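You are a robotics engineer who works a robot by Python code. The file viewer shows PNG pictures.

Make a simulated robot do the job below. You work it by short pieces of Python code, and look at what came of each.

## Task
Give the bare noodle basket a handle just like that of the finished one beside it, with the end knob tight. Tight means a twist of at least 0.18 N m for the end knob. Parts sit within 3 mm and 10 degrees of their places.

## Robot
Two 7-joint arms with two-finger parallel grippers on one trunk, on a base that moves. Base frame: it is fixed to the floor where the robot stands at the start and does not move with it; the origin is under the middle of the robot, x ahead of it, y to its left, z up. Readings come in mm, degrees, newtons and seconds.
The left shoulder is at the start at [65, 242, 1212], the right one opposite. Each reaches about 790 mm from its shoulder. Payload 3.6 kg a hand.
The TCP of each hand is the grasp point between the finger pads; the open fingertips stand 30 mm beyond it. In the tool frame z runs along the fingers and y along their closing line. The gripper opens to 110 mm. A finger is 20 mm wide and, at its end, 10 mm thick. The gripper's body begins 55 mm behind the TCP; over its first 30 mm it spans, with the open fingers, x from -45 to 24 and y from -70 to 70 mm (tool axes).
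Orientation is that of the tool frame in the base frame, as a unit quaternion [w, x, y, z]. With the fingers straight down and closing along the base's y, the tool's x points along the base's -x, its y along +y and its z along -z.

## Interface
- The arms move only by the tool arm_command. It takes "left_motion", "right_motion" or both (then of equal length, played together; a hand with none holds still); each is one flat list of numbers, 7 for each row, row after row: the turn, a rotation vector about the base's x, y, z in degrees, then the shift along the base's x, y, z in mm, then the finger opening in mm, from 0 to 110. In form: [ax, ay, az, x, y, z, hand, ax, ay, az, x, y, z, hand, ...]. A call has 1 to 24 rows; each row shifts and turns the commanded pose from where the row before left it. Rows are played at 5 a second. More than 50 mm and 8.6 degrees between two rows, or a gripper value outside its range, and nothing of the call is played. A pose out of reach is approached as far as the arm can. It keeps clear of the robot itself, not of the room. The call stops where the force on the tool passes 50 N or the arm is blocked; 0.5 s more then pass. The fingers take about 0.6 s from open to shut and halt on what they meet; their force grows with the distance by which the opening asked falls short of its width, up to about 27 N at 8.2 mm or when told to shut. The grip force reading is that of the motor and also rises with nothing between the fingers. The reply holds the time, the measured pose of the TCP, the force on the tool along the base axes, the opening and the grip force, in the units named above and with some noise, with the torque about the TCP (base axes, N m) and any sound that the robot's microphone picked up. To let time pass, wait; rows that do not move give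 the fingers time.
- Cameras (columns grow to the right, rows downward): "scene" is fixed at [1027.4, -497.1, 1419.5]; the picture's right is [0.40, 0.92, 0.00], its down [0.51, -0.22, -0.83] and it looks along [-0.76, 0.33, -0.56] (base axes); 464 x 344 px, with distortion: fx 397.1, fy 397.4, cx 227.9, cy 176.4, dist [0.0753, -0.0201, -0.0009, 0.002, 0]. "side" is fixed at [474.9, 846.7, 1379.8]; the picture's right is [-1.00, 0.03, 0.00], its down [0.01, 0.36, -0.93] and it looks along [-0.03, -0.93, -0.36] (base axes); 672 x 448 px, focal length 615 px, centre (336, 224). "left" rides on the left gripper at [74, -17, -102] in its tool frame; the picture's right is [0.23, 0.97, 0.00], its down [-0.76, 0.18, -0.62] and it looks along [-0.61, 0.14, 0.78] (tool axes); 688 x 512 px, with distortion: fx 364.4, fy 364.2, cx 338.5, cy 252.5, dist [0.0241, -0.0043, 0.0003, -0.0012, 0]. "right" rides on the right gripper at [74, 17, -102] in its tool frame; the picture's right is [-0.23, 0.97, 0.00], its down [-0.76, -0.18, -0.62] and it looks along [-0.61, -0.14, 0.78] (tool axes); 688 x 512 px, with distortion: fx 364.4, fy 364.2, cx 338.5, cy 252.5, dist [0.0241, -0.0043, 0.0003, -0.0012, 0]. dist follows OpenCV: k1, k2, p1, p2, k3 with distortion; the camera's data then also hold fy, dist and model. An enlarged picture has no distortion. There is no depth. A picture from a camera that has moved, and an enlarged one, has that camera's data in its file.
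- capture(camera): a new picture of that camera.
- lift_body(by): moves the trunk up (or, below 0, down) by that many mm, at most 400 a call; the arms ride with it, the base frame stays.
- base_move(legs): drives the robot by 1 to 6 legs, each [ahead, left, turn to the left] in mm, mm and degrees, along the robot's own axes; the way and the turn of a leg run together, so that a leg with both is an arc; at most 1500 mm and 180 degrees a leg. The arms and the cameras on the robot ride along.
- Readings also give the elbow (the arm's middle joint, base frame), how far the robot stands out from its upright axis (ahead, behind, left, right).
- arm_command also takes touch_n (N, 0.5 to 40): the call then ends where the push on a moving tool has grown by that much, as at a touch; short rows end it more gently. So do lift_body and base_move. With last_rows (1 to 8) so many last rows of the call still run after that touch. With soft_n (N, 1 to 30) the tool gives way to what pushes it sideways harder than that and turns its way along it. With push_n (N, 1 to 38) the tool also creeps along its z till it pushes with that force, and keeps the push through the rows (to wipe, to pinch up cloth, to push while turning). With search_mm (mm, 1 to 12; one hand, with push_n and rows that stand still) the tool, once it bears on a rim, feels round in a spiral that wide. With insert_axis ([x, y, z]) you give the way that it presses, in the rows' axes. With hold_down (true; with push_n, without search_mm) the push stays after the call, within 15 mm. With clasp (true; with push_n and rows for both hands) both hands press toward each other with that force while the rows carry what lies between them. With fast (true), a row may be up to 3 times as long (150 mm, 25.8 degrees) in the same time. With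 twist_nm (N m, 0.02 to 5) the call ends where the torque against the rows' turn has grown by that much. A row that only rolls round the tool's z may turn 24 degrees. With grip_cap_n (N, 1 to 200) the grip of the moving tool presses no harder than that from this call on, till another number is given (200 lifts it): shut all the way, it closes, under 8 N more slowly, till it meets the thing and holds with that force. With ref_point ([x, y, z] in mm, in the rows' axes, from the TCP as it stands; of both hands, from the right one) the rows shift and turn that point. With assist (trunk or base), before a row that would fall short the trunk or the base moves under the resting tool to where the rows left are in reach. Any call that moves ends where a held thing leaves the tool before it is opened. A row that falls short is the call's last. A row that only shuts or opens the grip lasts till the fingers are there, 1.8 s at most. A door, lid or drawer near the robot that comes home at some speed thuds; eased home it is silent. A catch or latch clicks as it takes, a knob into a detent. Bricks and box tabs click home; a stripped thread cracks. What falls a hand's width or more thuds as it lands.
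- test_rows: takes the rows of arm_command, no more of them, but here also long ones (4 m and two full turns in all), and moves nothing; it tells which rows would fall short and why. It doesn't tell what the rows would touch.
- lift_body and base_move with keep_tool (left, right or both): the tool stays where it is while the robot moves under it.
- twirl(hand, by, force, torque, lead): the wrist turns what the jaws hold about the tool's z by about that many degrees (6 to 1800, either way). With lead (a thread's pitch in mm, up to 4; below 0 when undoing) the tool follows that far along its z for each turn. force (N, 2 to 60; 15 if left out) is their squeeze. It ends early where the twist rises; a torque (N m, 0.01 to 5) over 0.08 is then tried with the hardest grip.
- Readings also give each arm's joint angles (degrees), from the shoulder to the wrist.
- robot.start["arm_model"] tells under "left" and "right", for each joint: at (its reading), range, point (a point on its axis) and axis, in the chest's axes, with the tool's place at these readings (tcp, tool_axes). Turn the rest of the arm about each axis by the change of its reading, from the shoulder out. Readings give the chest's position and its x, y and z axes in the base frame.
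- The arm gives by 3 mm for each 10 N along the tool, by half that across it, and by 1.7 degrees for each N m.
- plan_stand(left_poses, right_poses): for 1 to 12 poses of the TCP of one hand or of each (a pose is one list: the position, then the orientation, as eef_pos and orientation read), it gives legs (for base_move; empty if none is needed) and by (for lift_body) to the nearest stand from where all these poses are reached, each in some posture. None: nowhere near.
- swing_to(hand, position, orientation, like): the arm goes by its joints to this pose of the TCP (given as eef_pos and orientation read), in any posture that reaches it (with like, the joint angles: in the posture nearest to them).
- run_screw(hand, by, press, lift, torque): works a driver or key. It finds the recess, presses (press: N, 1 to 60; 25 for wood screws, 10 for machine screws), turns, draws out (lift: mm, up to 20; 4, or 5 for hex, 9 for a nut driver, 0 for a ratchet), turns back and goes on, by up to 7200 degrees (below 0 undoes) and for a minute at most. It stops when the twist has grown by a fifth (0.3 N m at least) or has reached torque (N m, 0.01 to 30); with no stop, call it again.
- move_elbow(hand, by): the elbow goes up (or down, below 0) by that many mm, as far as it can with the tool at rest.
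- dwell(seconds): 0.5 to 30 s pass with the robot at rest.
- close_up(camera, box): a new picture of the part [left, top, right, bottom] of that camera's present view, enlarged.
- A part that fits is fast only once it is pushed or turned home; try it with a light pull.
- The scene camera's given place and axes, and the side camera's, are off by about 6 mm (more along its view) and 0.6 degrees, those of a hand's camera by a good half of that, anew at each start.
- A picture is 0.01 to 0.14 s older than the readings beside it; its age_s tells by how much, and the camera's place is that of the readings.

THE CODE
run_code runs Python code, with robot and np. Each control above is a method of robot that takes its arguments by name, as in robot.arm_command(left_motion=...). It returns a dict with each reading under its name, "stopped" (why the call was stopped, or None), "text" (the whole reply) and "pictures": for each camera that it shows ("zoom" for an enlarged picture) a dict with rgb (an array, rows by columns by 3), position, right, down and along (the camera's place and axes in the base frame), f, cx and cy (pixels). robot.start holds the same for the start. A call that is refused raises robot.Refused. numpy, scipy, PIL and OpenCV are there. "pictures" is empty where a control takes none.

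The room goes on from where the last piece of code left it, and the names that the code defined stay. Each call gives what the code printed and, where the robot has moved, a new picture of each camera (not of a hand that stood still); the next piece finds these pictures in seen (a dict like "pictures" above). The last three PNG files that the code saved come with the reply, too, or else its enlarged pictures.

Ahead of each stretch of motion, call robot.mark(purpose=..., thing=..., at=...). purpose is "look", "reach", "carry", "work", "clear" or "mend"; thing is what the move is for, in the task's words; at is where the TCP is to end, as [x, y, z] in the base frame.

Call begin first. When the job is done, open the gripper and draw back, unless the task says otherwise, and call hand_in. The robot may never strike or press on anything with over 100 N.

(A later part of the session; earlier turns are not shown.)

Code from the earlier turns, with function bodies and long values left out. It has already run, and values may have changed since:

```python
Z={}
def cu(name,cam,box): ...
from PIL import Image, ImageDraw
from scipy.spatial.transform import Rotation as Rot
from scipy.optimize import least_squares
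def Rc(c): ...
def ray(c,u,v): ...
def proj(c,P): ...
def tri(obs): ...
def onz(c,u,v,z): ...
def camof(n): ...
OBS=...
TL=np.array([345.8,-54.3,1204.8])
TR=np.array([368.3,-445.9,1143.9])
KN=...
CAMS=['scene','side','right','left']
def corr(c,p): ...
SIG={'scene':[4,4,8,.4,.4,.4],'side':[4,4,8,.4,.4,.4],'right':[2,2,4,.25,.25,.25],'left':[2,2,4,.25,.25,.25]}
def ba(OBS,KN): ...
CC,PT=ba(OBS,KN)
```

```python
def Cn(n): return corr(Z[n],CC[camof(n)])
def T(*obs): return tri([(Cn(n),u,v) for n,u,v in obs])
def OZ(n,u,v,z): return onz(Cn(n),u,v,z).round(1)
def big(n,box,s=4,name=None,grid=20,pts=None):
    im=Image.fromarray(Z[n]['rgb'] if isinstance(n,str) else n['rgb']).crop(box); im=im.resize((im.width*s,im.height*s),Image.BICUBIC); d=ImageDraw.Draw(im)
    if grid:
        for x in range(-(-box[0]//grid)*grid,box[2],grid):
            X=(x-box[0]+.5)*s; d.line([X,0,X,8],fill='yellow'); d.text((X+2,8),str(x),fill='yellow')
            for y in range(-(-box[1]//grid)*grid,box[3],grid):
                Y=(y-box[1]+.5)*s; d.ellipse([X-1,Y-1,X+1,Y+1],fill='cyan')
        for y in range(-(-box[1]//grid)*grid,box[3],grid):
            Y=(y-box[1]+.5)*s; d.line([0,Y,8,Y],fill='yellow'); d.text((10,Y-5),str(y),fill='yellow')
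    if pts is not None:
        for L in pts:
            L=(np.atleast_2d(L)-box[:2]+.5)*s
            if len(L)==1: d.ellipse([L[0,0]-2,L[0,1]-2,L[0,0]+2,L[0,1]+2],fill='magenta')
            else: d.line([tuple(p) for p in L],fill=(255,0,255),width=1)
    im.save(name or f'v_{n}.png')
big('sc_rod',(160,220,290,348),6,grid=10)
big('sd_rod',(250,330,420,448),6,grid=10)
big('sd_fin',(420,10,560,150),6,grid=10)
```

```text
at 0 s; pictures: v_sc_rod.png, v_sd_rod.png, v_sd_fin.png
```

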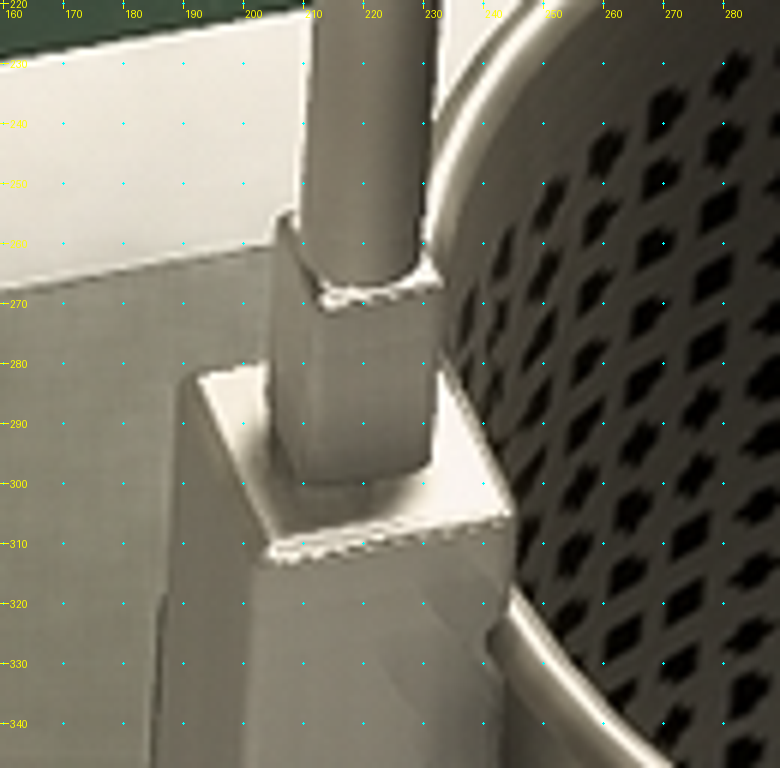

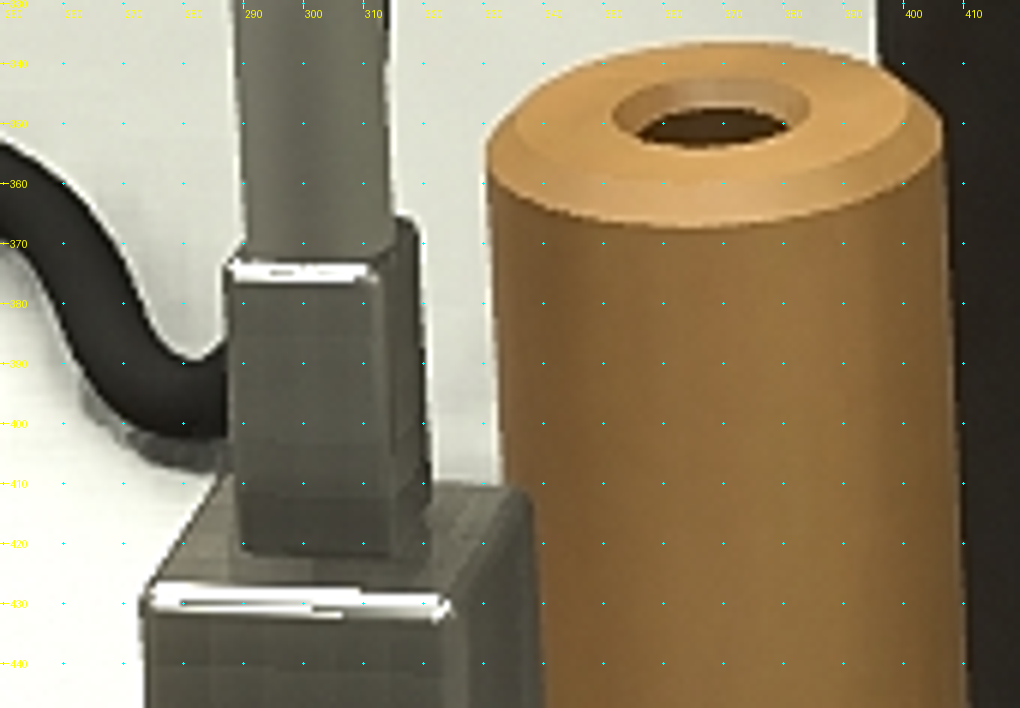

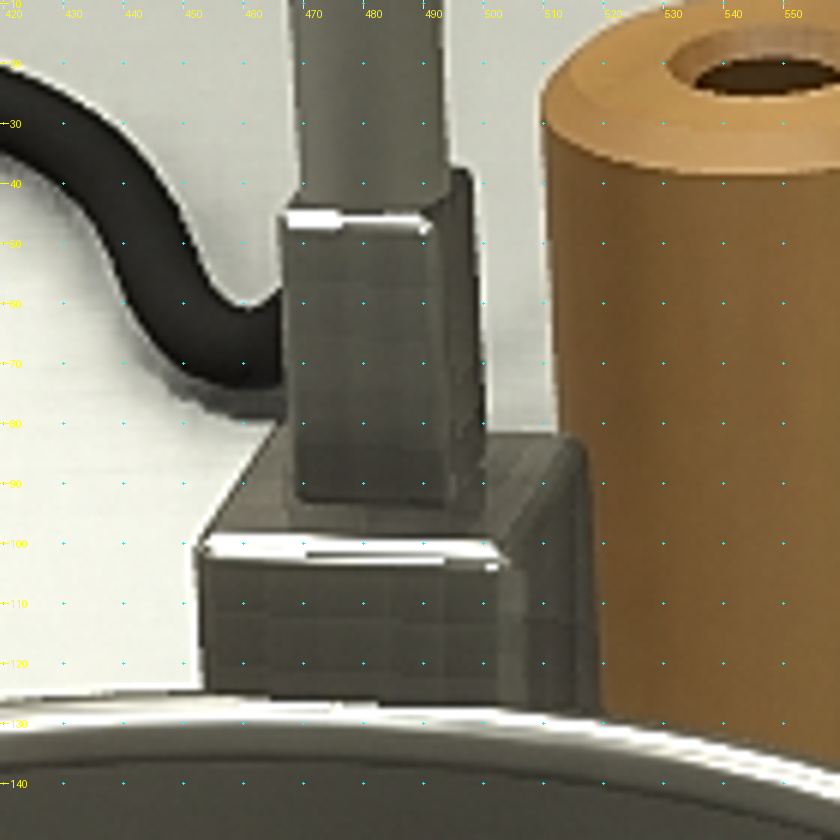

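```python
print('shoulder corner +x+y',T(('sc_rod',245.5,305),('sd_rod',273,428)))
print('shoulder corner -x-y',T(('sc_rod',190,281.5),('sd_rod',337,410)))
print('sq top corner +x+y',T(('sc_rod',233,265.5),('sd_rod',287,373.5)))
print('sq top corner -x-y',T(('sc_rod',206,254.5),('sd_rod',319,365.5)))
zs=T(('sc_rod',245.5,305),('sd_rod',273,428))[0][2]
print([OZ('sc_rod',u,v,zs) for u,v in [(190,281.5),(204,312),(245.5,305)]])
print([OZ('sd_rod',u,v,zs) for u,v in [(273,428),(325.5,430),(337,410)]])
def width(n,P,px): c=Cn(n); return px*np.dot(np.array(P)-c['position'],c['along'])/c['f']
print('rod d',width('sd_rod',[601.7,-258,960],24.3),'sq',width('sd_rod',[601.7,-258,940],26.5))
print('wood d',width('sd_rod',PT['wood'],76.5),'chamfer',width('sd_rod',PT['wood'],33),'hole',width('r_b',PT['wood'],41),width('r_b',PT['wood'],55),width('r_b',PT['wood'],124))
print('ring d',width('sd_near',PT['red'],67),width('l_b',PT['red'],59))
print('hook top',[OZ('l_a',u,v,PT['hook'][2]) for u,v in [(476,277),(571,315),(569,396),(474,362)]])
print('hook hole',[OZ('l_a',u,v,PT['hook'][2]) for u,v in [(499,312),(548,328),(546,367),(498,352)]])
print('hook top r',[OZ('r_f2',u,v,PT['hook'][2]) for u,v in [(148,64),(259,55),(138,165)]])
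print('hook hole r',[OZ('r_f2',u,v,PT['hook'][2]) for u,v in [(175,89),(229,83),(167,139)]])
print('arm',[OZ('l_a',u,v,PT['hk1'][2]) for u,v in [(332,231),(333,300),(474,347),(475,283)]])
print('arm',[OZ('r_a',u,v,PT['hk1'][2]) for u,v in [(370,166),(364,234),(497,224),(504,153)]])
print('knob top',T(('r_a',185,229),('l_a',136,211),('sc_c',163,97),('sd_hook',363,135)))
print('fin knob top',T(('sc_fin',264,39),('sd_rod',98,190)))
big('sd_hook',(280,100,440,330),4,grid=10)
big('sc_c',(120,20,350,160),4,grid=10)
big('sc_fin',(90,0,330,348),3,grid=20)
```

```text
shoulder corner +x+y (array([ 611.7, -251.9,  928.2]), [0.1, 0.1])
shoulder corner -x-y (array([ 592.5, -266. ,  928.4]), [0.1, 0.1])
sq top corner +x+y (array([ 606.6, -255.5,  945.5]), [0.3, 0.3])
sq top corner -x-y (array([ 597.1, -262.2,  945.4]), [0.1, 0.1])
[array([ 592.1, -265.9,  928.2]), array([ 608.7, -268.2,  928.2]), array([ 611.6, -251.9,  928.2])]
[array([ 611.7, -251.6,  928.2]), array([ 594.8, -249.4,  928.2]), array([ 592.6, -266.2,  928.2])]
rod d 7.735499988725412 sq 8.486925708349636
wood d 28.117009712510082 chamfer 12.128906150494545 hole 9.16324600167567 12.292159270540534 27.71323180994593
ring d 31.468350686873734 31.488289111564345
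hook top [array([ 474.5, -320. ,  835.7]), array([ 478.7, -299.5,  835.7]), array([ 499.1, -302.4,  835.7]), array([ 495.6, -323.5,  835.7])]
hook hole [array([ 481.8, -316. ,  835.7]), array([ 483.1, -305.2,  835.7]), array([ 493. , -306.9,  835.7]), array([ 491.8, -317.6,  835.7])]
hook top r [array([ 474.9, -321. ,  835.7]), array([ 478.2, -299.4,  835.7]), array([ 496. , -323.4,  835.7])]
hook hole r [array([ 481.4, -315.8,  835.7]), array([ 482.6, -305.2,  835.7]), array([ 491.7, -317.5,  835.7])]
arm [array([ 472.7, -353. ,  831.6]), array([ 489.5, -355.9,  831.6]), array([ 493.7, -325.2,  831.6]), array([ 477.8, -322.6,  831.6])]
arm [array([ 472.4, -353.1,  831.6]), array([ 489. , -355.7,  831.6]), array([ 493.9, -324.2,  831.6]), array([ 476.5, -322.2,  831.6])]
knob top (array([ 479.1, -397.5,  828.6]), [0.1, 0.6, 0.5, 0.5])
fin knob top (array([ 631.4,  -70.9, 1069.6]), [0.3, 0.3])
at 0 s; pictures: v_sd_hook.png, v_sc_c.png, v_sc_fin.png
```

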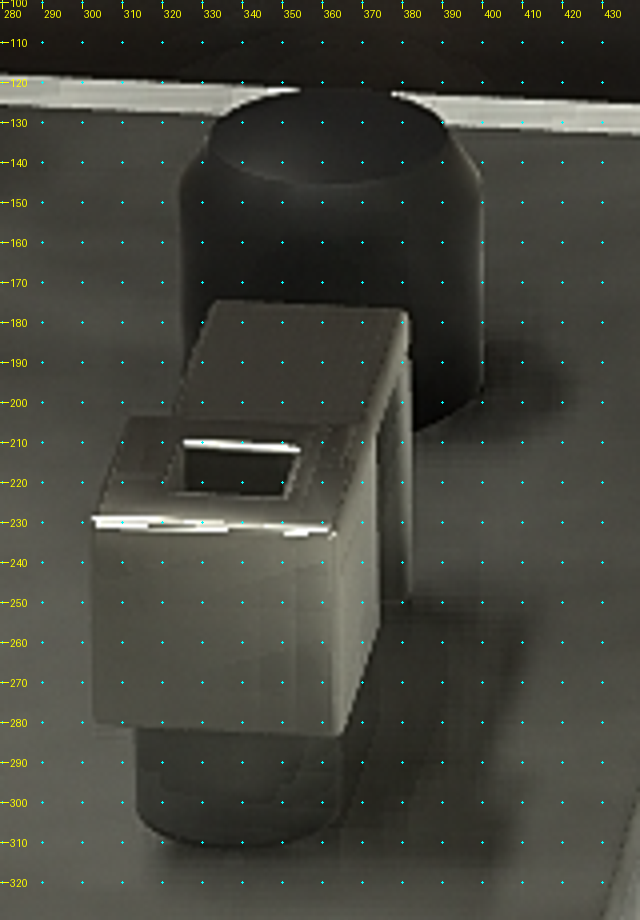

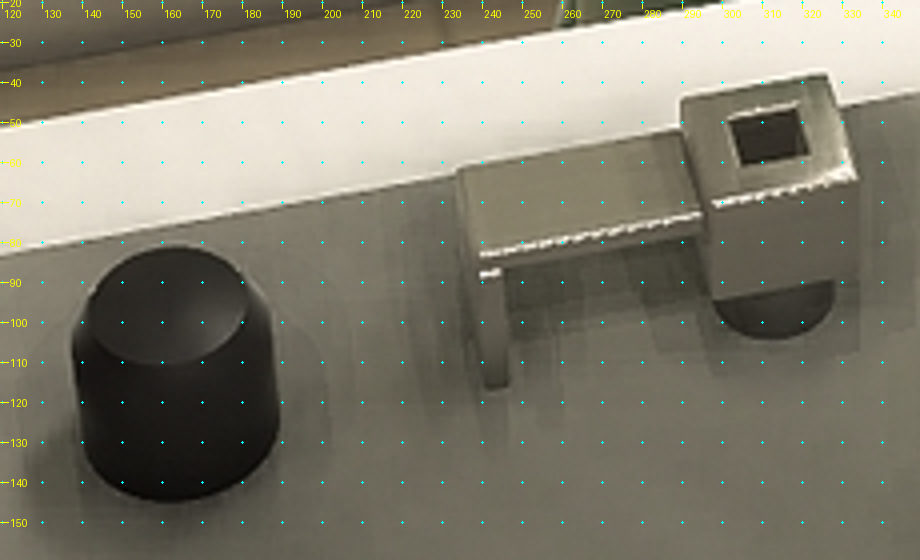

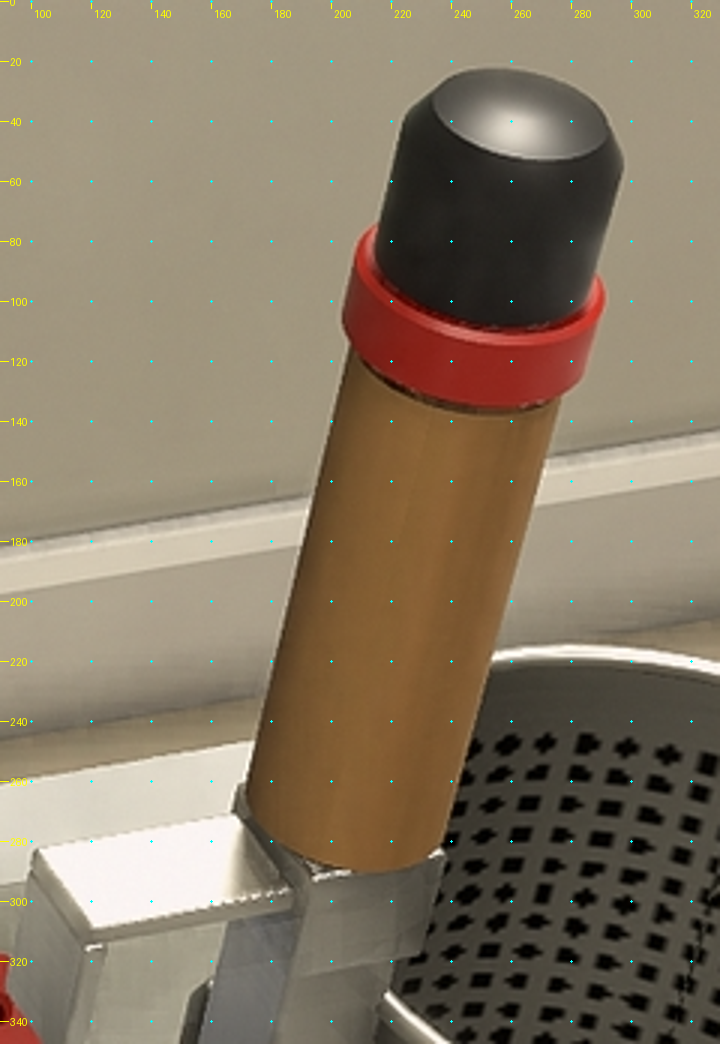

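```python
def vline(obs):
    # vertical edge from 2+ views: intersect in the xy plane
    A=[];b=[]
    for n,u,v in obs:
        o,d=ray(Cn(n),u,v); nn=np.array([-d[1],d[0]]);nn/=np.linalg.norm(nn);A.append(nn);b.append(nn@o[:2])
    A=np.array(A);b=np.array(b);p=np.linalg.lstsq(A,b,rcond=None)[0];return p.round(1),(A@p-b).round(1)
print('far edge',vline([('sd_rod',388,150),('sc_rf',0,175),('sc_rf',40,347)]))
print('near edge',vline([('sd_hook',509,60),('sc_rf',70,200),('sc_rf',98,340)]))
print('near edge',vline([('sd_hook',549,60),('sc_rf',70,200),('sc_rf',98,340)]))
for n,u,v in [('right0',330,200),('right0',338,300),('right0',320,250),('right0',335,20),('right0',275,25),('right0',100,215)]:
    o,d=ray(Cn(n),u,v); print(n,u,v,[ (o+d*(x-o[0])/d[0]).round(0) for x in (400,570)])
cu('sc_pil','scene',[0,0,232,344])
cu('r_pil','right',[200,0,420,330])
cu('sd_pil','side',[230,100,400,448])
```

```text
far edge (array([ 592.3, -494.3]), array([ 0. , -0.3,  0.3]))
near edge (array([ 422.1, -468.4]), array([ 0. , -0.1,  0.1]))
near edge (array([ 406.6, -467.5]), array([ 0. , -0.1,  0.1]))
right0 330 200 [array([ 400., -456., 1060.]), array([ 570., -504.,  758.])]
right0 338 300 [array([ 400., -451., 1141.]), array([ 570., -491.,  972.])]
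right0 320 250 [array([ 400., -460., 1106.]), array([ 570., -515.,  879.])]
right0 335 20 [array([ 400., -458.,  238.]), array([  570.,  -510., -1404.])]
right0 275 25 [array([ 400., -644.,  -36.]), array([  570.,  -999., -2125.])]
right0 100 215 [array([ 400., -633., 1013.]), array([ 570., -970.,  634.])]
sc_pil {'position': array([1027.4, -497.1, 1419.5]), 'right': array([0.398 , 0.9174, 0.    ]), 'down': array([ 0.5097, -0.2211, -0.8315]), 'along': array([-0.7628,  0.3309, -0.5555]), 'f': 407.4, 'cx': 238.3, 'cy': 178.1, 'age_s': 0.04} (348, 464, 3)
r_pil {'position': array([ 295.1, -427.2, 1244.7]), 'right': array([ 0.2268,  0.9739, -0.0024]), 'down': array([ 0.7627, -0.1761,  0.6224]), 'along': array([ 0.6057, -0.1431, -0.7827]), 'f': 567.0, 'cx': 387.6, 'cy': 389.0, 'age_s': 0.028} (510, 688, 3)
sd_pil {'position': array([ 474.9,  846.7, 1379.8]), 'right': array([-0.9995,  0.0306,  0.    ]), 'down': array([ 0.011 ,  0.359 , -0.9333]), 'along': array([-0.0286, -0.9328, -0.3592]), 'f': 792.3, 'cx': 363.0, 'cy': 159.6, 'age_s': 0.023} (448, 672, 3)
at 0 s; pictures: 029_zoom.png, 030_zoom.png, 031_zoom.png
```

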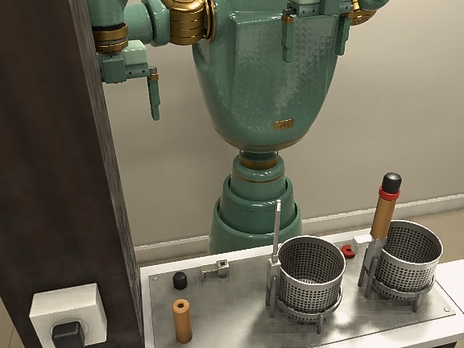

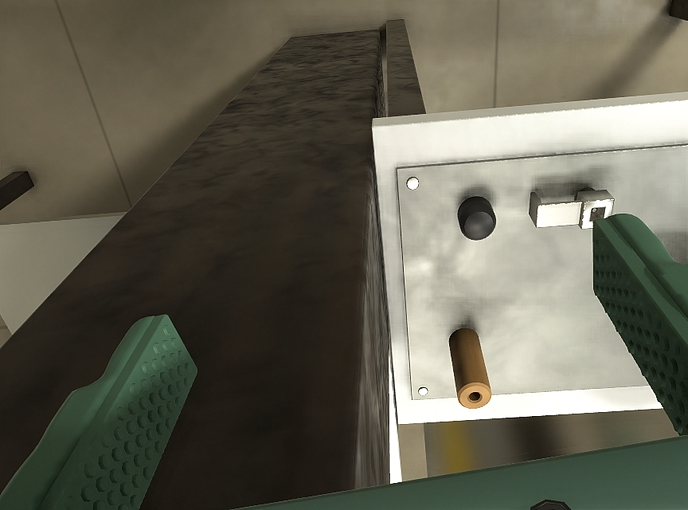

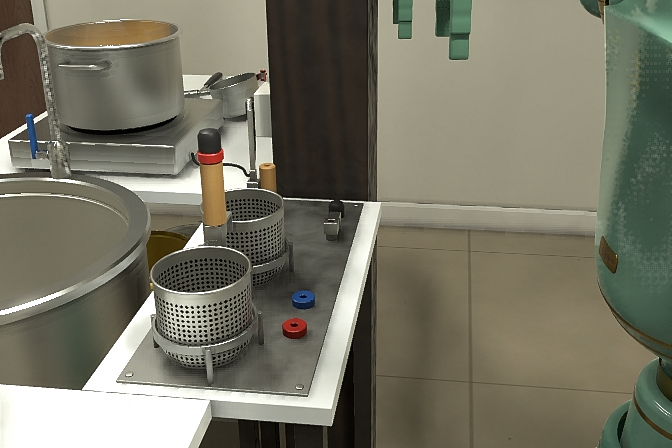

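```python
for u,v in [(365,62),(512,225),(635,228),(340,130),(190,70)]: print('floor',OZ('left0',u,v,0))
for u,v in [(345,14),(525,3),(103,113),(277,24)]: print('floorR',OZ('right0',u,v,0))
AM=robot.start['arm_model']
def fk(q,chest_p,chest_ax,hand='right'):
    m=AM[hand]; R=np.eye(3); t=np.zeros(3); pts=[]
    for i in range(7):
        p=np.array(m['point'][i]); a=np.array(m['axis'][i]); a/=np.linalg.norm(a)
        pts.append(R@p+t)
        Ri=Rot.from_rotvec(a*np.radians(q[i]-m['at'][i])).as_matrix()
        t=R@(p-Ri@p)+t; R=R@Ri
    tcp=R@np.array(m['tcp'])+t; Rt=R@np.array(m['tool_axes']).T
    C=np.array(chest_ax).T
    return C@tcp+chest_p, C@Rt, np.array(pts)@C.T+chest_p
S=robot.start
p,Rt,pts=fk(S['right_joint angles'],np.array(S['chest position']),S['chest axes']); print(p.round(1),Rt.round(3),pts.round(0))
R0=np.diag([-1.,1,-1])
def ori(az,tilt):  # fingers lean forward by tilt toward azimuth az; camera below / on the robot's side
    return Rot.from_euler('z',az,degrees=True).as_matrix()@Rot.from_euler('y',-tilt,degrees=True).as_matrix()@R0
def quat(R): x,y,z,w=Rot.from_matrix(R).as_quat(); return [float(w),float(x),float(y),float(z)]
def rmat(q): return Rot.from_quat([q[1],q[2],q[3],q[0]]).as_matrix()
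print(ori(0,45).round(2))
PIL=np.array([[422,-468.4],[592.3,-494.3],[566,-665],[396,-639]])
def pil_d(P):
    v=(P[...,0]-422)*.988+(P[...,1]+468.4)*-.153; u=(P[...,0]-422)*.153+(P[...,1]+468.4)*.988
    dv=np.maximum(np.maximum(-v,v-172),0); du=np.maximum(np.maximum(u,-172-u),0); return np.hypot(du,dv)
def ik(P,R,q0,cp,ca,ez=None):
    rg=np.array(AM['right']['range'])
    def res(q):
        p,Rt,pts=fk(q,cp,ca)
        o=np.r_[p-P,np.degrees(Rot.from_matrix(Rt@R.T).as_rotvec())*3,(q-q0)*0.003]
        if ez is not None: o=np.r_[o,(pts[3,2]-ez)*0.05]
        return o
    s=least_squares(res,np.clip(q0,rg[:,0]+1,rg[:,1]-1),bounds=(rg[:,0],rg[:,1])); p,Rt,pts=fk(s.x,cp,ca)
    fa=np.linspace(pts[3],pts[5],15)
    return s.x,np.linalg.norm(s.fun[:6]),pts[3],pil_d(fa).min()
poses={'hook':([467,-330,841],ori(-8.8,48)),'hooktop':([582,-272,1085],ori(-8.8,48)),'hookdn':([582,-272,952],ori(-8.8,48)),
'wood':([592,-420,880],ori(-45,30)),'woodtop':([598,-256,1140],ori(-25,30)),'ring':([526,-41,833],ori(-5,18)),'ringtop':([594,-256,1090],ori(-20,18)),
'knob':([479,-397.5,838],ori(-8.8,0)),'knobtop':([602,-258.5,1095],ori(-8.8,0))}
for off in [(0,0,0),(80,170,0),(60,130,0)]:
    print(off); cp=np.array(S['chest position'])+off
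    for n,(P,R) in poses.items():
        o=[]
        for ez in (1050,1130,1210):
            q,e,el,d=ik(np.array(P,float),R,np.array(S['right_joint angles']),cp,S['chest axes'],ez)
            o.append(f"e{e:.0f} el{el.round(0)} d{d:.0f} q{q[4:].round(0)}")
        print(' ',n,' | '.join(o))
```

```text
floor [497.   71.6   0. ]
floor [965.5 860.9   0. ]
floor [ 862.2 1381.7    0. ]
floor [729.4  43.1  -0. ]
floor [ 650.3 -476.5    0. ]
floorR [ 417.2 -434.4    0. ]
floorR [510.1  61.8  -0. ]
floorR [  505.7 -1275.2     0. ]
floorR [ 396.  -631.3    0. ]
[ 369.  -445.1 1143.7] [[-1.    -0.002  0.   ]
 [-0.002  1.    -0.   ]
 [-0.    -0.    -1.   ]] [[  65. -174. 1211.]
 [  65. -242. 1211.]
 [  76. -335. 1208.]
 [ 128. -549. 1212.]
 [ 214. -533. 1253.]
 [ 369. -445. 1334.]
 [ 369. -445. 1279.]]
[[-0.71  0.    0.71]
 [ 0.    1.    0.  ]
 [-0.71  0.   -0.71]]
(0, 0, 0)
  hook e0 el[ 129. -503. 1050.] d180 q[ 20. -68.  96.] | e0 el[ 201. -512. 1130.] d165 q[ 17. -68. 123.] | e0 el[ 267. -481. 1193.] d142 q[ 16. -69. 147.]
  hooktop e0 el[ 269. -416. 1050.] d143 q[  64. -117.   83.] | e0 el[ 268. -466. 1130.] d121 q[  69. -102.   93.] | e0 el[ 267. -481. 1210.] d115 q[ 70. -88. 100.]
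  hookdn e0 el[ 235. -450. 1050.] d143 q[ 44. -87.  86.] | e0 el[ 262. -471. 1130.] d122 q[ 47. -78. 101.] | e0 el[ 291. -459. 1210.] d112 q[ 47. -68. 117.]
  wood e0 el[ 248. -438. 1050.] d80 q[ 58. -97.  98.] | e0 el[ 271. -463. 1130.] d65 q[ 71. -81. 108.] | e0 el[ 305. -443. 1210.] d68 q[ 81. -60. 114.]
  woodtop e0 el[ 341. -357. 1118.] d138 q[ 105. -164.  126.] | e0 el[ 339. -369. 1130.] d129 q[ 103. -157.  123.] | e0 el[ 325. -416. 1210.] d107 q[ 103. -126.  115.]
  ring e0 el[ 330. -288. 1050.] d203 q[ 71. -96. 103.] | e0 el[ 365. -280. 1130.] d196 q[ 81. -77. 108.] | e0 el[ 378. -229. 1210.] d243 q[ 92. -52. 110.]
  ringtop e0 el[ 336. -353. 1100.] d143 q[ 111. -164.  121.] | e0 el[ 333. -383. 1130.] d122 q[ 108. -146.  112.] | e0 el[ 323. -419. 1210.] d101 q[ 110. -116.  103.]
  knob e0 el[ 201. -474. 1050.] d54 q[  93. -108.   63.] | e0 el[ 227. -497. 1130.] d45 q[101. -84.  61.] | e0 el[ 269. -480. 1210.] d45 q[113. -59.  53.]
  knobtop e0 el[ 355. -349. 1163.] d135 q[ 131. -164.  109.] | e0 el[ 355. -349. 1163.] d135 q[ 131. -164.  109.] | e0 el[ 348. -376. 1210.] d115 q[ 129. -135.   90.]
(80, 170, 0)
  hook e0 el[ 155. -384. 1188.] d186 q[-12. -34. 123.] | e0 el[ 155. -384. 1188.] d186 q[-12. -34. 123.] | e0 el[ 186. -383. 1210.] d186 q[-19. -38. 138.]
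  hooktop e0 el[ 217. -331. 1050.] d199 q[  76. -102.   59.] | e0 el[ 192. -371. 1130.] d188 q[ 74. -83.  65.] | e0 el[ 185. -383. 1209.] d185 q[ 72. -67.  71.]
  hookdn e0 el[ 169. -339. 1050.] d201 q[ 52. -69.  57.] | e0 el[ 185. -372. 1130.] d189 q[ 47. -57.  72.] | e0 el[ 217. -377. 1209.] d180 q[ 37. -46.  93.]
  wood e0 el[ 237. -324. 1050.] d125 q[ 59. -84.  72.] | e0 el[ 248. -356. 1130.] d114 q[ 69. -67.  82.] | e0 el[ 287. -351. 1210.] d116 q[ 77. -47.  90.]
  woodtop e0 el[ 330. -296. 1094.] d195 q[ 116. -164.  113.] | e0 el[ 309. -326. 1130.] d179 q[ 108. -143.  103.] | e0 el[ 277. -356. 1210.] d171 q[ 105. -114.   94.]
  ring e0 el[ 315. -279. 1050.] d217 q[ 67. -95.  99.] | e0 el[ 364. -280. 1130.] d197 q[ 68. -78. 107.] | e0 el[ 409. -241. 1210.] d228 q[ 65. -59. 118.]
  ringtop e0 el[ 324. -297. 1087.] d192 q[ 123. -164.  109.] | e0 el[ 304. -329. 1130.] d173 q[ 114. -138.   95.] | e0 el[ 282. -354. 1210.] d163 q[ 113. -110.   85.]
  knob e0 el[ 197. -335. 1050.] d79 q[  92. -108.   36.] | e0 el[ 210. -367. 1130.] d77 q[104. -83.  33.] | e0 el[ 256. -365. 1209.] d78 q[120. -58.  23.]
  knobtop e0 el[ 346. -306. 1158.] d174 q[ 144. -164.  100.] | e0 el[ 346. -306. 1158.] d173 q[ 144. -164.  100.] | e0 el[ 330. -324. 1210.] d162 q[ 135. -134.   78.]
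(60, 130, 0)
  hook e0 el[  57. -372. 1050.] d186 q[ 28. -43.  57.] | e0 el[ 112. -414. 1130.] d186 q[  8. -40.  95.] | e0 el[ 178. -420. 1190.] d185 q[ -6. -44. 128.]
  hooktop e0 el[ 229. -360. 1050.] d185 q[  73. -106.   66.] | e0 el[ 210. -402. 1130.] d171 q[ 72. -88.  73.] | e0 el[ 204. -415. 1210.] d168 q[ 70. -72.  80.]
  hookdn e0 el[ 182. -374. 1050.] d188 q[ 48. -73.  65.] | e0 el[ 203. -404. 1130.] d173 q[ 45. -62.  81.] | e0 el[ 235. -405. 1210.] d162 q[ 38. -53. 100.]
  wood e0 el[ 235. -357. 1050.] d114 q[ 59. -87.  79.] | e0 el[ 250. -387. 1130.] d102 q[ 69. -71.  89.] | e0 el[ 289. -379. 1210.] d104 q[ 76. -51.  97.]
  woodtop e0 el[ 333. -319. 1102.] d174 q[ 115. -164.  118.] | e0 el[ 320. -344. 1130.] d161 q[ 108. -147.  110.] | e0 el[ 291. -377. 1210.] d151 q[ 105. -118.  101.]
  ring e0 el[ 328. -287. 1050.] d204 q[ 69. -96. 102.] | e0 el[ 374. -284. 1130.] d191 q[ 71. -79. 110.] | e0 el[ 410. -241. 1210.] d228 q[ 70. -58. 118.]
  ringtop e0 el[ 327. -318. 1091.] d174 q[ 122. -164.  113.] | e0 el[ 313. -349. 1130.] d156 q[ 113. -140.  101.] | e0 el[ 293. -376. 1210.] d144 q[ 112. -112.   90.]
  knob e0 el[ 192. -372. 1050.] d76 q[  93. -108.   43.] | e0 el[ 208. -403. 1130.] d70 q[103. -83.  40.] | e0 el[ 254. -398. 1210.] d71 q[116. -58.  32.]
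  knobtop e0 el[ 350. -324. 1158.] d158 q[ 142. -164.  104.] | e0 el[ 350. -324. 1159.] d158 q[ 143. -164.  104.] | e0 el[ 336. -344. 1210.] d145 q[ 134. -134.   82.]
at 0 s; pictures: none, as the robot has not moved
```

```python
def show(r,h='right'):
    print('t',r['time_s'],'stopped:',r['stopped'])
    for k in ('eef_pos','orientation','contact_force','moment','opening','grasp_force','joint angles','elbow'):
        print('  ',k,r.get(h+'_'+k))
    global ST; ST=r
robot.mark(purpose='reach',thing='hook of the handle',at=[438,-296,1144])
r=robot.base_move(legs=[[0,70,0],[70,80,0]])
print(r['text']); ST=r
```

```text
time_s: 2.4
left_eef_pos: [414.2, 97.4, 1205.3]
left_orientation: [-0.001, -0.001, 1.0, 0.0]
left_contact_force: [0.0, -0.1, -1.4]
left_moment: [0.01, 0.03, -0.02]
left_opening: 110.0
left_grasp_force: 0.1
left_joint angles: [134.3, 4.0, -94.0, 95.7, 159.4, -103.7, 121.4]
left_elbow: [384.6, 382.9, 1398.6]
right_eef_pos: [440.9, -295.8, 1143.1]
right_orientation: [0.0, -0.002, 1.0, -0.001]
right_contact_force: [0.0, -0.2, -0.6]
right_moment: [0.02, 0.02, -0.01]
right_opening: 110.0
right_grasp_force: 0.2
right_joint angles: [78.8, 82.9, -46.6, 111.6, 160.8, -151.8, 92.8]
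right_elbow: [196.9, -401.2, 1211.9]
trunk travel left (down, up): [-327.0, 436.0]
robot x, y, heading: [67.3, 150.0, 0.1]
stands out: [419.0, 313.0, 304.0, 615.0]
chest position: [115.4, 150.3, 1213.6]
chest axes: [[0.9922, 0.0017, -0.125], [-0.0017, 1.0, -0.0003], [0.125, 0.0006, 0.9922]]
at 2 s; pictures: scene, right, left, side
```

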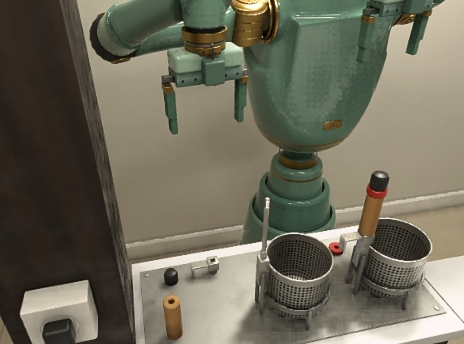

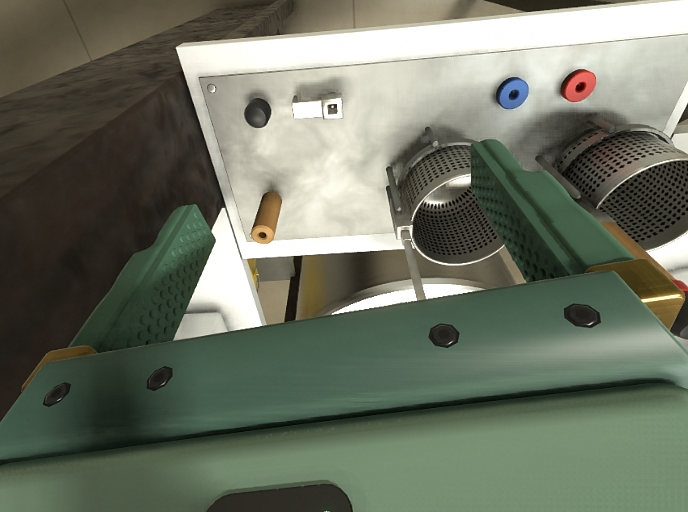

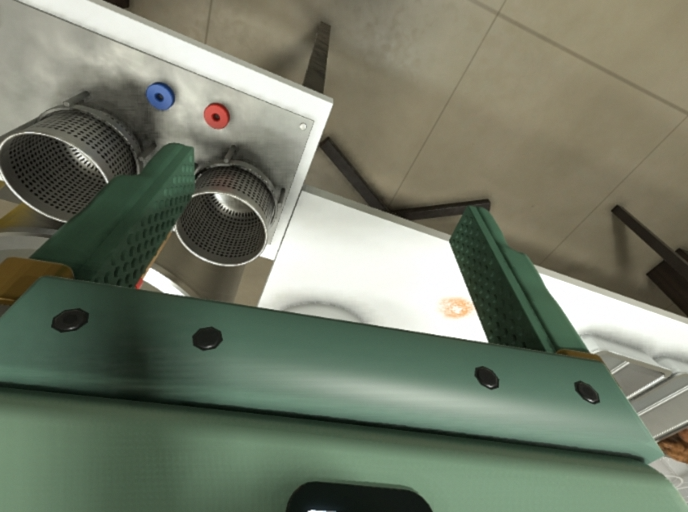

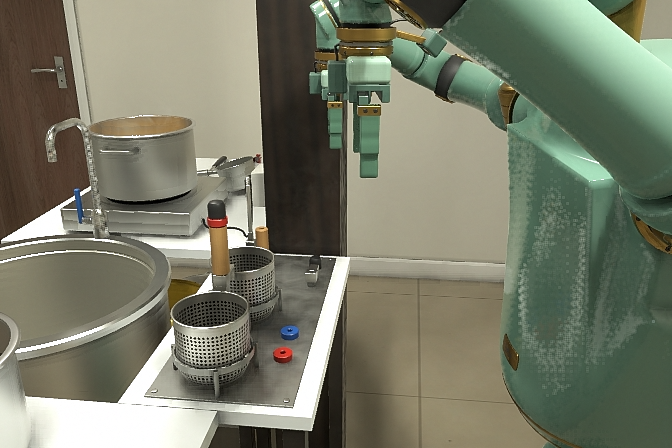

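```python
def cu(name,cam,box):
    r=robot.close_up(camera=cam, box=box); Z[name]=r['pictures']['zoom']; return Z[name]
cu('r_2a','right',[235,65,355,155]);cu('r_2b','right',[485,50,605,140]);cu('r_2c','right',[345,180,465,305])
```

```text
at 2 s; pictures: 034_zoom.png, 035_zoom.png, 036_zoom.png
```

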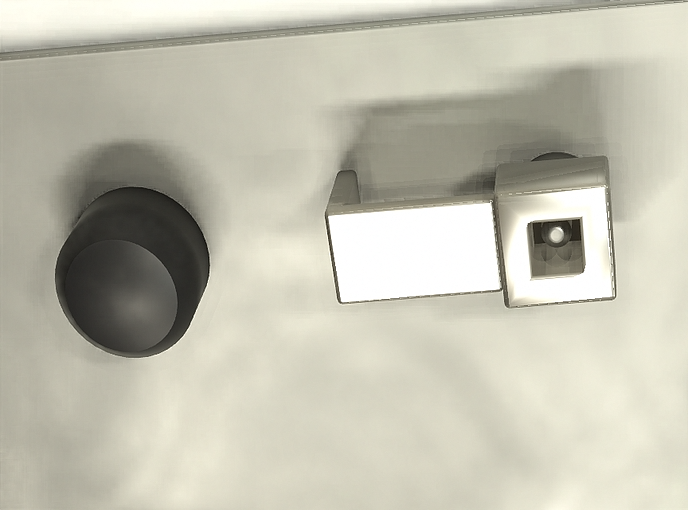

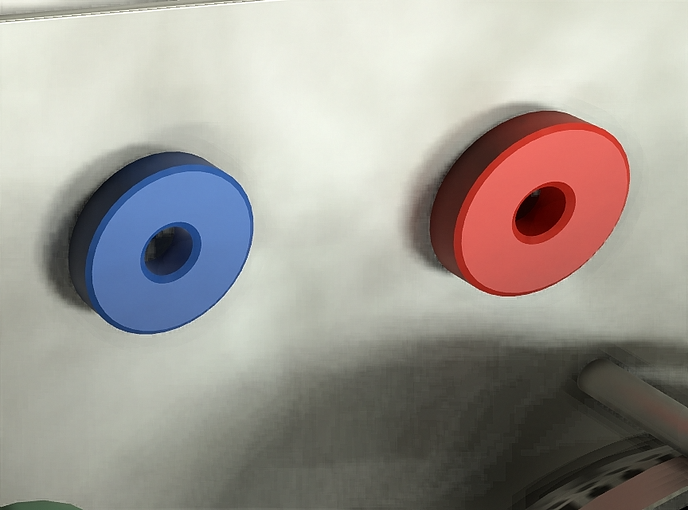

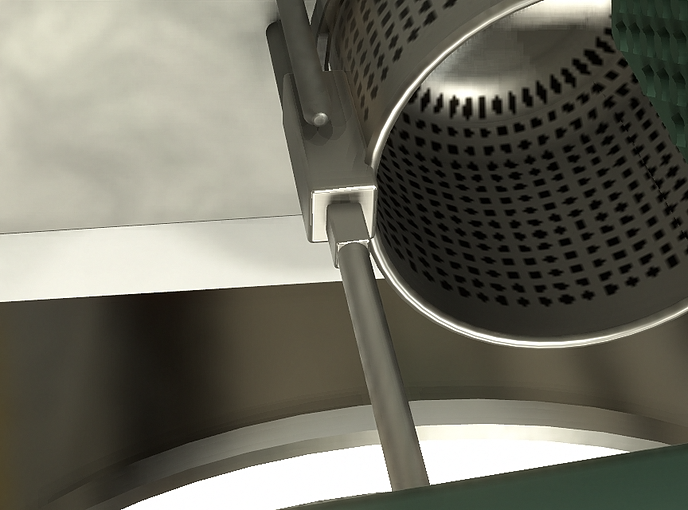

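```python
cu('r_2d','right',[205,175,325,265]);cu('sc_2f','scene',[145,20,295,140]);cu('sd_2f','side',[290,20,440,190])
```

```text
at 2 s; pictures: 037_zoom.png, 038_zoom.png, 039_zoom.png
```

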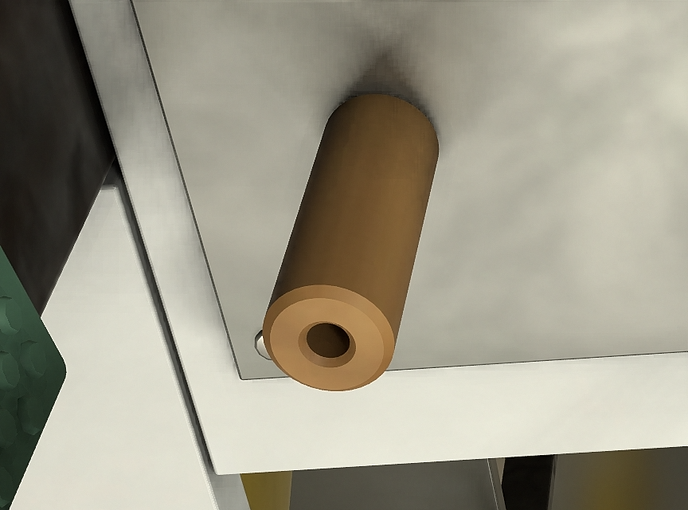

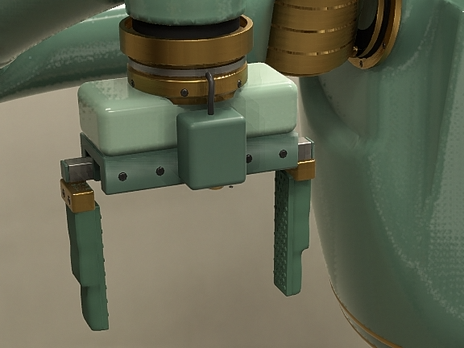

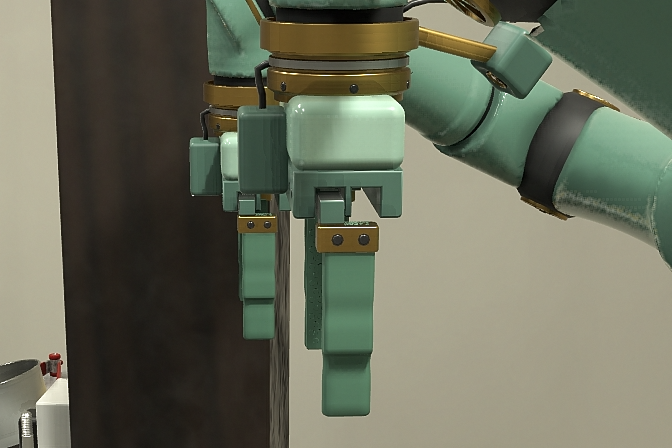

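```python
OBS['hook'].append(('r_2a',557,248)); OBS['hk1'].append(('r_2a',327,214))
OBS['knob']=[('r_a',185,229),('l_a',136,211),('sc_c',161,96),('sd_hook',362,133),('r_2a',121,295)]
OBS['blue'].append(('r_2b',171,253)); OBS['red'].append(('r_2b',544,213)); OBS['wood'].append(('r_2d',328.5,342))
OBS['sh1']=[('sc_rod',190,281.5),('sd_rod',337,410),('r_2c',311,191)]
OBS['sh2']=[('sc_rod',204,312),('r_2c',311,242.5)]
OBS['sh3']=[('sd_rod',325.5,430),('r_2c',377,185)]
TR2=np.array(ST['right_eef_pos']);TL2=np.array(ST['left_eef_pos'])
KN2=KN+[(TR2+[10,55,-30],'sc_2f',286,296),(TR2+[10,-55,-30],'sc_2f',108,329),(TR2+[0,65,-30],'sd_2f',259,339),(TL2+[0,65,-30],'sd_2f',346,416),(TL2+[10,-55,-30],'sd_2f',305,349)]
CC,PT=ba(OBS,KN2)
```

```text
scene [  1.29   0.87 -16.04  -0.02   1.04   0.54]
side [ 2.38  1.26 -2.54 -0.2   0.01  0.08]
right [ 0.56  0.64 -1.11  0.1  -0.1   0.06]
left [ 0.76 -0.07 -3.38 -0.1  -0.21  0.03]
rod [ 603.4 -256.5 1053.8] [0.9 0.9 0.8]
wood [ 598.7 -423.9  885.6] [1.1 0.9 1. ]
hook [ 488.1 -310.7  832.7] [1.  0.8 0.9]
red [534. -39. 812.] [1.1 1.  1.2]
blue [ 525.5 -110.3  811.7] [1.1 1.  1.1]
s1 [ 445.2 -442.1  801.7] [1.2 0.9 1. ]
s2 [522.8  76.4 802.2] [1.2 1.3 1.2]
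s3 [728.4  45.4 801.5] [1.3 1.3 1.4]
tc1 [ 399.4 -463.2  796.2] [1.2 0.9 1. ]
tc2 [485.3 110.4 795.8] [1.3 1.4 1.3]
pc1 [ 432.  -451.2  800.3] [1.2 0.9 1. ]
pc2 [512.9  89.4 800.1] [1.2 1.3 1.2]
pc3 [741.2  55.5 799. ] [1.3 1.3 1.4]
post1 [627.8  63.2 846.9] [1.1 1.3 1.3]
post2 [575.6 -16.2 846.3] [1.1 1.2 1.2]
post3 [708.3 -12.6 846.4] [1.2 1.2 1.2]
hk1 [ 473.5 -352.8  828.4] [1.1 0.8 0.9]
knob [ 480.3 -398.   825.8] [1.1 0.9 0.9]
sh1 [ 593.9 -264.3  926.1] [0.9 0.8 0.9]
sh2 [ 610.4 -266.3  926. ] [1.  0.8 1. ]
sh3 [ 596.1 -247.3  925.9] [1.  0.8 1. ]
[ 0.3  0.4  0.3 -0.3 -0.6 -0.1  0.1 -0.2  0.  -0.3  0.6  0.7 -0.5 -0.2
  0.1  0.4 -0.1 -0.   1.1 -0.2 -0.1  0.1 -1.  -0.1  0.3 -1.3  1.   1.2
 -0.2  0.7 -0.6  0.3  0.7  0.8  0.9  0.  -0.3  0.7 -1.7  0.1  0.   0.2
  0.1 -0.2  0.1 -0.1  0.3  0.1 -0.1  0.3  0.1 -0.   0.1  0.1  0.3 -0.3
 -0.7  0.1 -0.5 -0.2  0.4 -1.  -1.2 -0.3  0.2 -0.7 -0.9 -0.1 -0.2 -0.1
 -0.1  0.3  0.3  0.1  0.  -0.   0.   0.  -0.1 -0.   0.  -0.1 -0.4 -0.2
  0.2 -0.4 -0.2  0.1 -0.1 -0.1  0.5 -0.3 -0.1 -0.6 -1.   0.1  0.2 -0.1
 -0.5  0.4 -0.  -0.2 -0.1 -0.7  0.5  0.  -0.1 -0.  -0.   1.1  0.1  0.2
  0.6  0.1  0.   0.5 -0.   0.   0.   0.   0.6  0.4  0.   0.7 -1.9  0.2
 -1.2 -0.   1.2 -0.5  2.1 -0.4 -0.5  0.4 -1.1  0.2  1.4  0.3 -0.5 -1.1
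  1.3 -0.8  1.3 -0.5 -0.2  0.3 -0.2 -0.  -0.4  0.2  1.4 -0.2 -0.5 -0.4
 -0.5 -0.5  0.7 -0.5]
at 2 s; pictures: none, as the robot has not moved
```

```python
for i in range(6):
    r=robot.capture(camera='right'); p=r['pictures']['right']
    print(r.get('right_eef_pos'),r.get('right_orientation'),p['position'],p['along'],p['right'],r.get('time_s'))
print(r.keys()); print(r['text'])
for n in ['r_2a','r_2b','r_2c','r_2d']: print(Z[n]['position'],Z[n]['along'])
print(seen['right']['position'],seen['right']['along'])
```

```text
None None [ 365.2 -276.1 1243.8] [ 0.6071 -0.1405 -0.7821] [ 2.245e-01  9.745e-01 -9.000e-04] None
None None [ 365.2 -276.1 1243.8] [ 0.6071 -0.1405 -0.7821] [ 2.245e-01  9.745e-01 -9.000e-04] None
None None [ 365.2 -276.1 1243.8] [ 0.6071 -0.1405 -0.7821] [ 2.245e-01  9.745e-01 -9.000e-04] None
None None [ 365.2 -276.1 1243.8] [ 0.6071 -0.1405 -0.7821] [ 2.245e-01  9.745e-01 -9.000e-04] None
None None [ 365.2 -276.1 1243.8] [ 0.6071 -0.1405 -0.7821] [ 2.245e-01  9.745e-01 -9.000e-04] None
None None [ 365.2 -276.1 1243.8] [ 0.6071 -0.1405 -0.7821] [ 2.245e-01  9.745e-01 -9.000e-04] None
dict_keys(['stopped', 'text', 'taken', 'pictures'])
taken
[ 365.2 -276.1 1243.8] [ 0.6071 -0.1405 -0.7821]
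[ 365.2 -276.1 1243.8] [ 0.6071 -0.1405 -0.7821]
[ 365.2 -276.1 1243.8] [ 0.6071 -0.1405 -0.7821]
[ 365.2 -276.1 1243.8] [ 0.6071 -0.1405 -0.7821]
[ 365.2 -276.1 1243.8] [ 0.6071 -0.1405 -0.7821]
at 2 s; pictures: none, as the robot has not moved
```

```python
from scipy.interpolate import CubicSpline, PchipInterpolator
from scipy.spatial.transform import Slerp
PSI=-8.7; V=np.array([np.cos(np.radians(PSI)),np.sin(np.radians(PSI)),0]); U=np.array([-V[1],V[0],0]); K=np.array([0,0,1.])
def pose(r=None):
    r=r or ST; return np.array(r['right_eef_pos'],float), rmat(r['right_orientation'])
def path(wps,n=None,start=None,op0=None,blend=25,vmax=36,wmax=6.5):
    """wps: list of (pos,R,opening); rounded corners, eased at both ends"""
    P0,Rs=start if start is not None else pose()
    o0=op0 if op0 is not None else OP
    Ps=np.array([P0]+[np.array(w[0],float) for w in wps]); Rr=Rot.from_matrix([Rs]+[w[1] for w in wps]); Os=np.array([o0]+[w[2] for w in wps],float)
    dl=np.maximum(np.linalg.norm(np.diff(Ps,axis=0),axis=1),np.degrees((Rr[1:]*Rr[:-1].inv()).magnitude())*vmax/wmax)+1e-6
    s=np.r_[0,np.cumsum(dl)]; L=s[-1]
    if n is None: n=int(min(24,max(2,np.ceil(L/vmax*1.5))))
    t=np.arange(n+1)/n; a=0.3
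    e=np.where(t<a,t*t/(2*a),np.where(t>1-a,1-a-(1-t)**2/(2*a),t-a/2))/(1-a); ss=e*L
    sl=Slerp(s,Rr); out=[]
    for x in ss:
        w=min(blend,x,L-x); xs=np.clip(np.linspace(x-w,x+w,15),0,L)
        P=np.array([np.interp(xs,s,Ps[:,i]).mean() for i in range(3)]); out.append((P,sl(xs).mean(),float(np.interp(x,s,Os))))
    rows=[]
    for (Pa,Ra,_),(Pb,Rb,ob) in zip(out[:-1],out[1:]):
        rows+=list(np.degrees((Rb*Ra.inv()).as_rotvec()))+list(Pb-Pa)+[ob]
    A=np.array(rows).reshape(-1,7); assert np.linalg.norm(A[:,:3],axis=1).max()<8.6 and np.linalg.norm(A[:,3:6],axis=1).max()<50,(A.round(1))
    return [round(float(x),3) for x in rows]
OP=110
LOG=[]
def go(rows,**kw):
    global OP,ST
    r=robot.arm_command(right_motion=rows,**kw); OP=rows[-1]; ST=r; show(r); LOG.append(r); return r
Hh=np.array([487.8,-311,0]); G=Hh-16*U
P_hook=G-13.2*V+K*843; R_hook=ori(PSI,45)
pre=P_hook-R_hook[:,2]*42
rows=path([(pre-R_hook[:,2]*25+K*25,R_hook,72),(pre,R_hook,72)])
print(P_hook,pre); print(np.array(rows).reshape(-1,7).round(1))
print(robot.test_rows(right_motion=rows)['text'])
```

```text
[ 472.33170757 -324.81925936  843.        ] [ 442.97493689 -320.32704219  872.69848481]
[[-1.000e-01 -7.000e-01 -1.000e-01 -3.000e-01 -4.000e-01 -3.800e+00
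   1.094e+02]
 [-2.000e-01 -2.200e+00 -4.000e-01 -8.000e-01 -1.100e+00 -1.140e+01
   1.075e+02]
 [-3.000e-01 -3.700e+00 -7.000e-01 -1.300e+00 -1.800e+00 -1.900e+01
   1.043e+02]
 [-4.000e-01 -5.200e+00 -1.000e+00 -1.800e+00 -2.500e+00 -2.650e+01
   9.990e+01]
 [-4.000e-01 -5.800e+00 -1.100e+00 -2.000e+00 -2.800e+00 -2.960e+01
   9.490e+01]
 [-4.000e-01 -5.800e+00 -1.100e+00 -2.000e+00 -2.800e+00 -2.960e+01
   9.000e+01]
 [-4.000e-01 -5.800e+00 -1.100e+00 -2.000e+00 -2.800e+00 -2.960e+01
   8.510e+01]
 [-4.000e-01 -5.800e+00 -1.100e+00 -2.000e+00 -2.800e+00 -2.960e+01
   8.010e+01]
 [-4.000e-01 -5.800e+00 -1.100e+00 -1.900e+00 -2.800e+00 -2.960e+01
   7.520e+01]
 [-2.000e-01 -3.300e+00 -6.000e-01  3.100e+00 -2.200e+00 -2.680e+01
   7.200e+01]
 [-0.000e+00 -6.000e-01 -1.000e-01  6.600e+00 -1.300e+00 -1.940e+01
   7.200e+01]
 [ 0.000e+00  0.000e+00  0.000e+00  4.800e+00 -7.000e-01 -1.170e+01
   7.200e+01]
 [ 0.000e+00  0.000e+00  0.000e+00  1.600e+00 -2.000e-01 -3.900e+00
   7.200e+01]]
every row is in reach
at 2 s; pictures: scene, side
```

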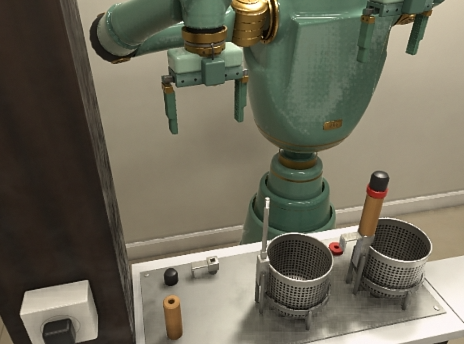

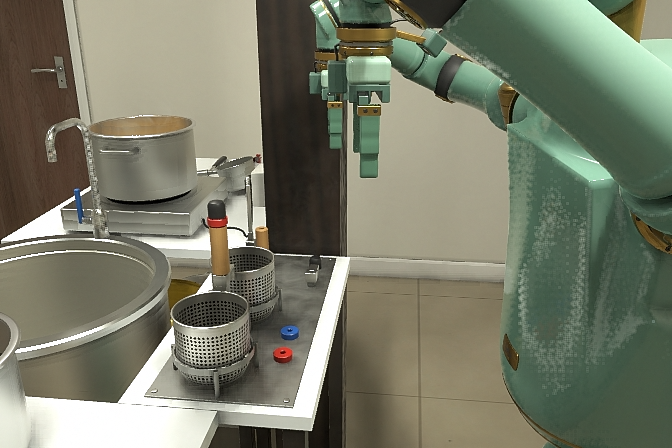

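```python
np.set_printoptions(suppress=True,linewidth=160)
robot.mark(purpose='reach',thing='hook of the handle',at=[round(float(x)) for x in P_hook])
r=go(rows)
print(r['pictures'].keys())
cu('r_3a','right',[200,70,480,280]);cu('sc_3','scene',[150,200,260,300]);cu('sd_3','side',[280,215,400,305])
def camtcp(c):
    M=np.array([[-0.2268,0.9739,0],[-0.7621,-0.1775,-0.6226],[-0.6064,-0.1412,0.7826]]); U_,S_,Vt=np.linalg.svd(M); M=U_@Vt
    Rt=Rc(c).T@M; return np.array(c['position'])-Rt@np.array([74,17,-102.]),Rt
for n in ['right0','r_2a','r_3a']: p,Rt=camtcp(Z[n]); print(p.round(1),np.round(quat(Rt),4))
print(quat(R_hook))
```

```text
t 5.5 stopped: None
   eef_pos [442.7, -322.3, 872.2]
   orientation [0.381, 0.071, 0.921, -0.029]
   contact_force [0.1, -0.2, -1.1]
   moment [0.05, 0.0, -0.02]
   opening 72.4
   grasp_force 0.1
   joint angles [68.9, 95.8, -109.8, 122.5, 4.9, -38.8, 108.9]
   elbow [127.0, -405.6, 1208.7]
dict_keys([])
[ 369.  -444.4 1142.7] [-0.0004  0.      1.     -0.0012]
[ 439.3 -293.  1141.9] [ 0.0002 -0.0012  1.     -0.0005]
[ 443.4 -321.3  871.5] [ 0.3815  0.071   0.9211 -0.0296]
[0.3815810448313269, 0.07007525214723871, 0.9212181335762852, -0.02902611982610063]
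at 5 s; pictures: scene, right, side, 049_zoom.png, 050_zoom.png, 051_zoom.png
```

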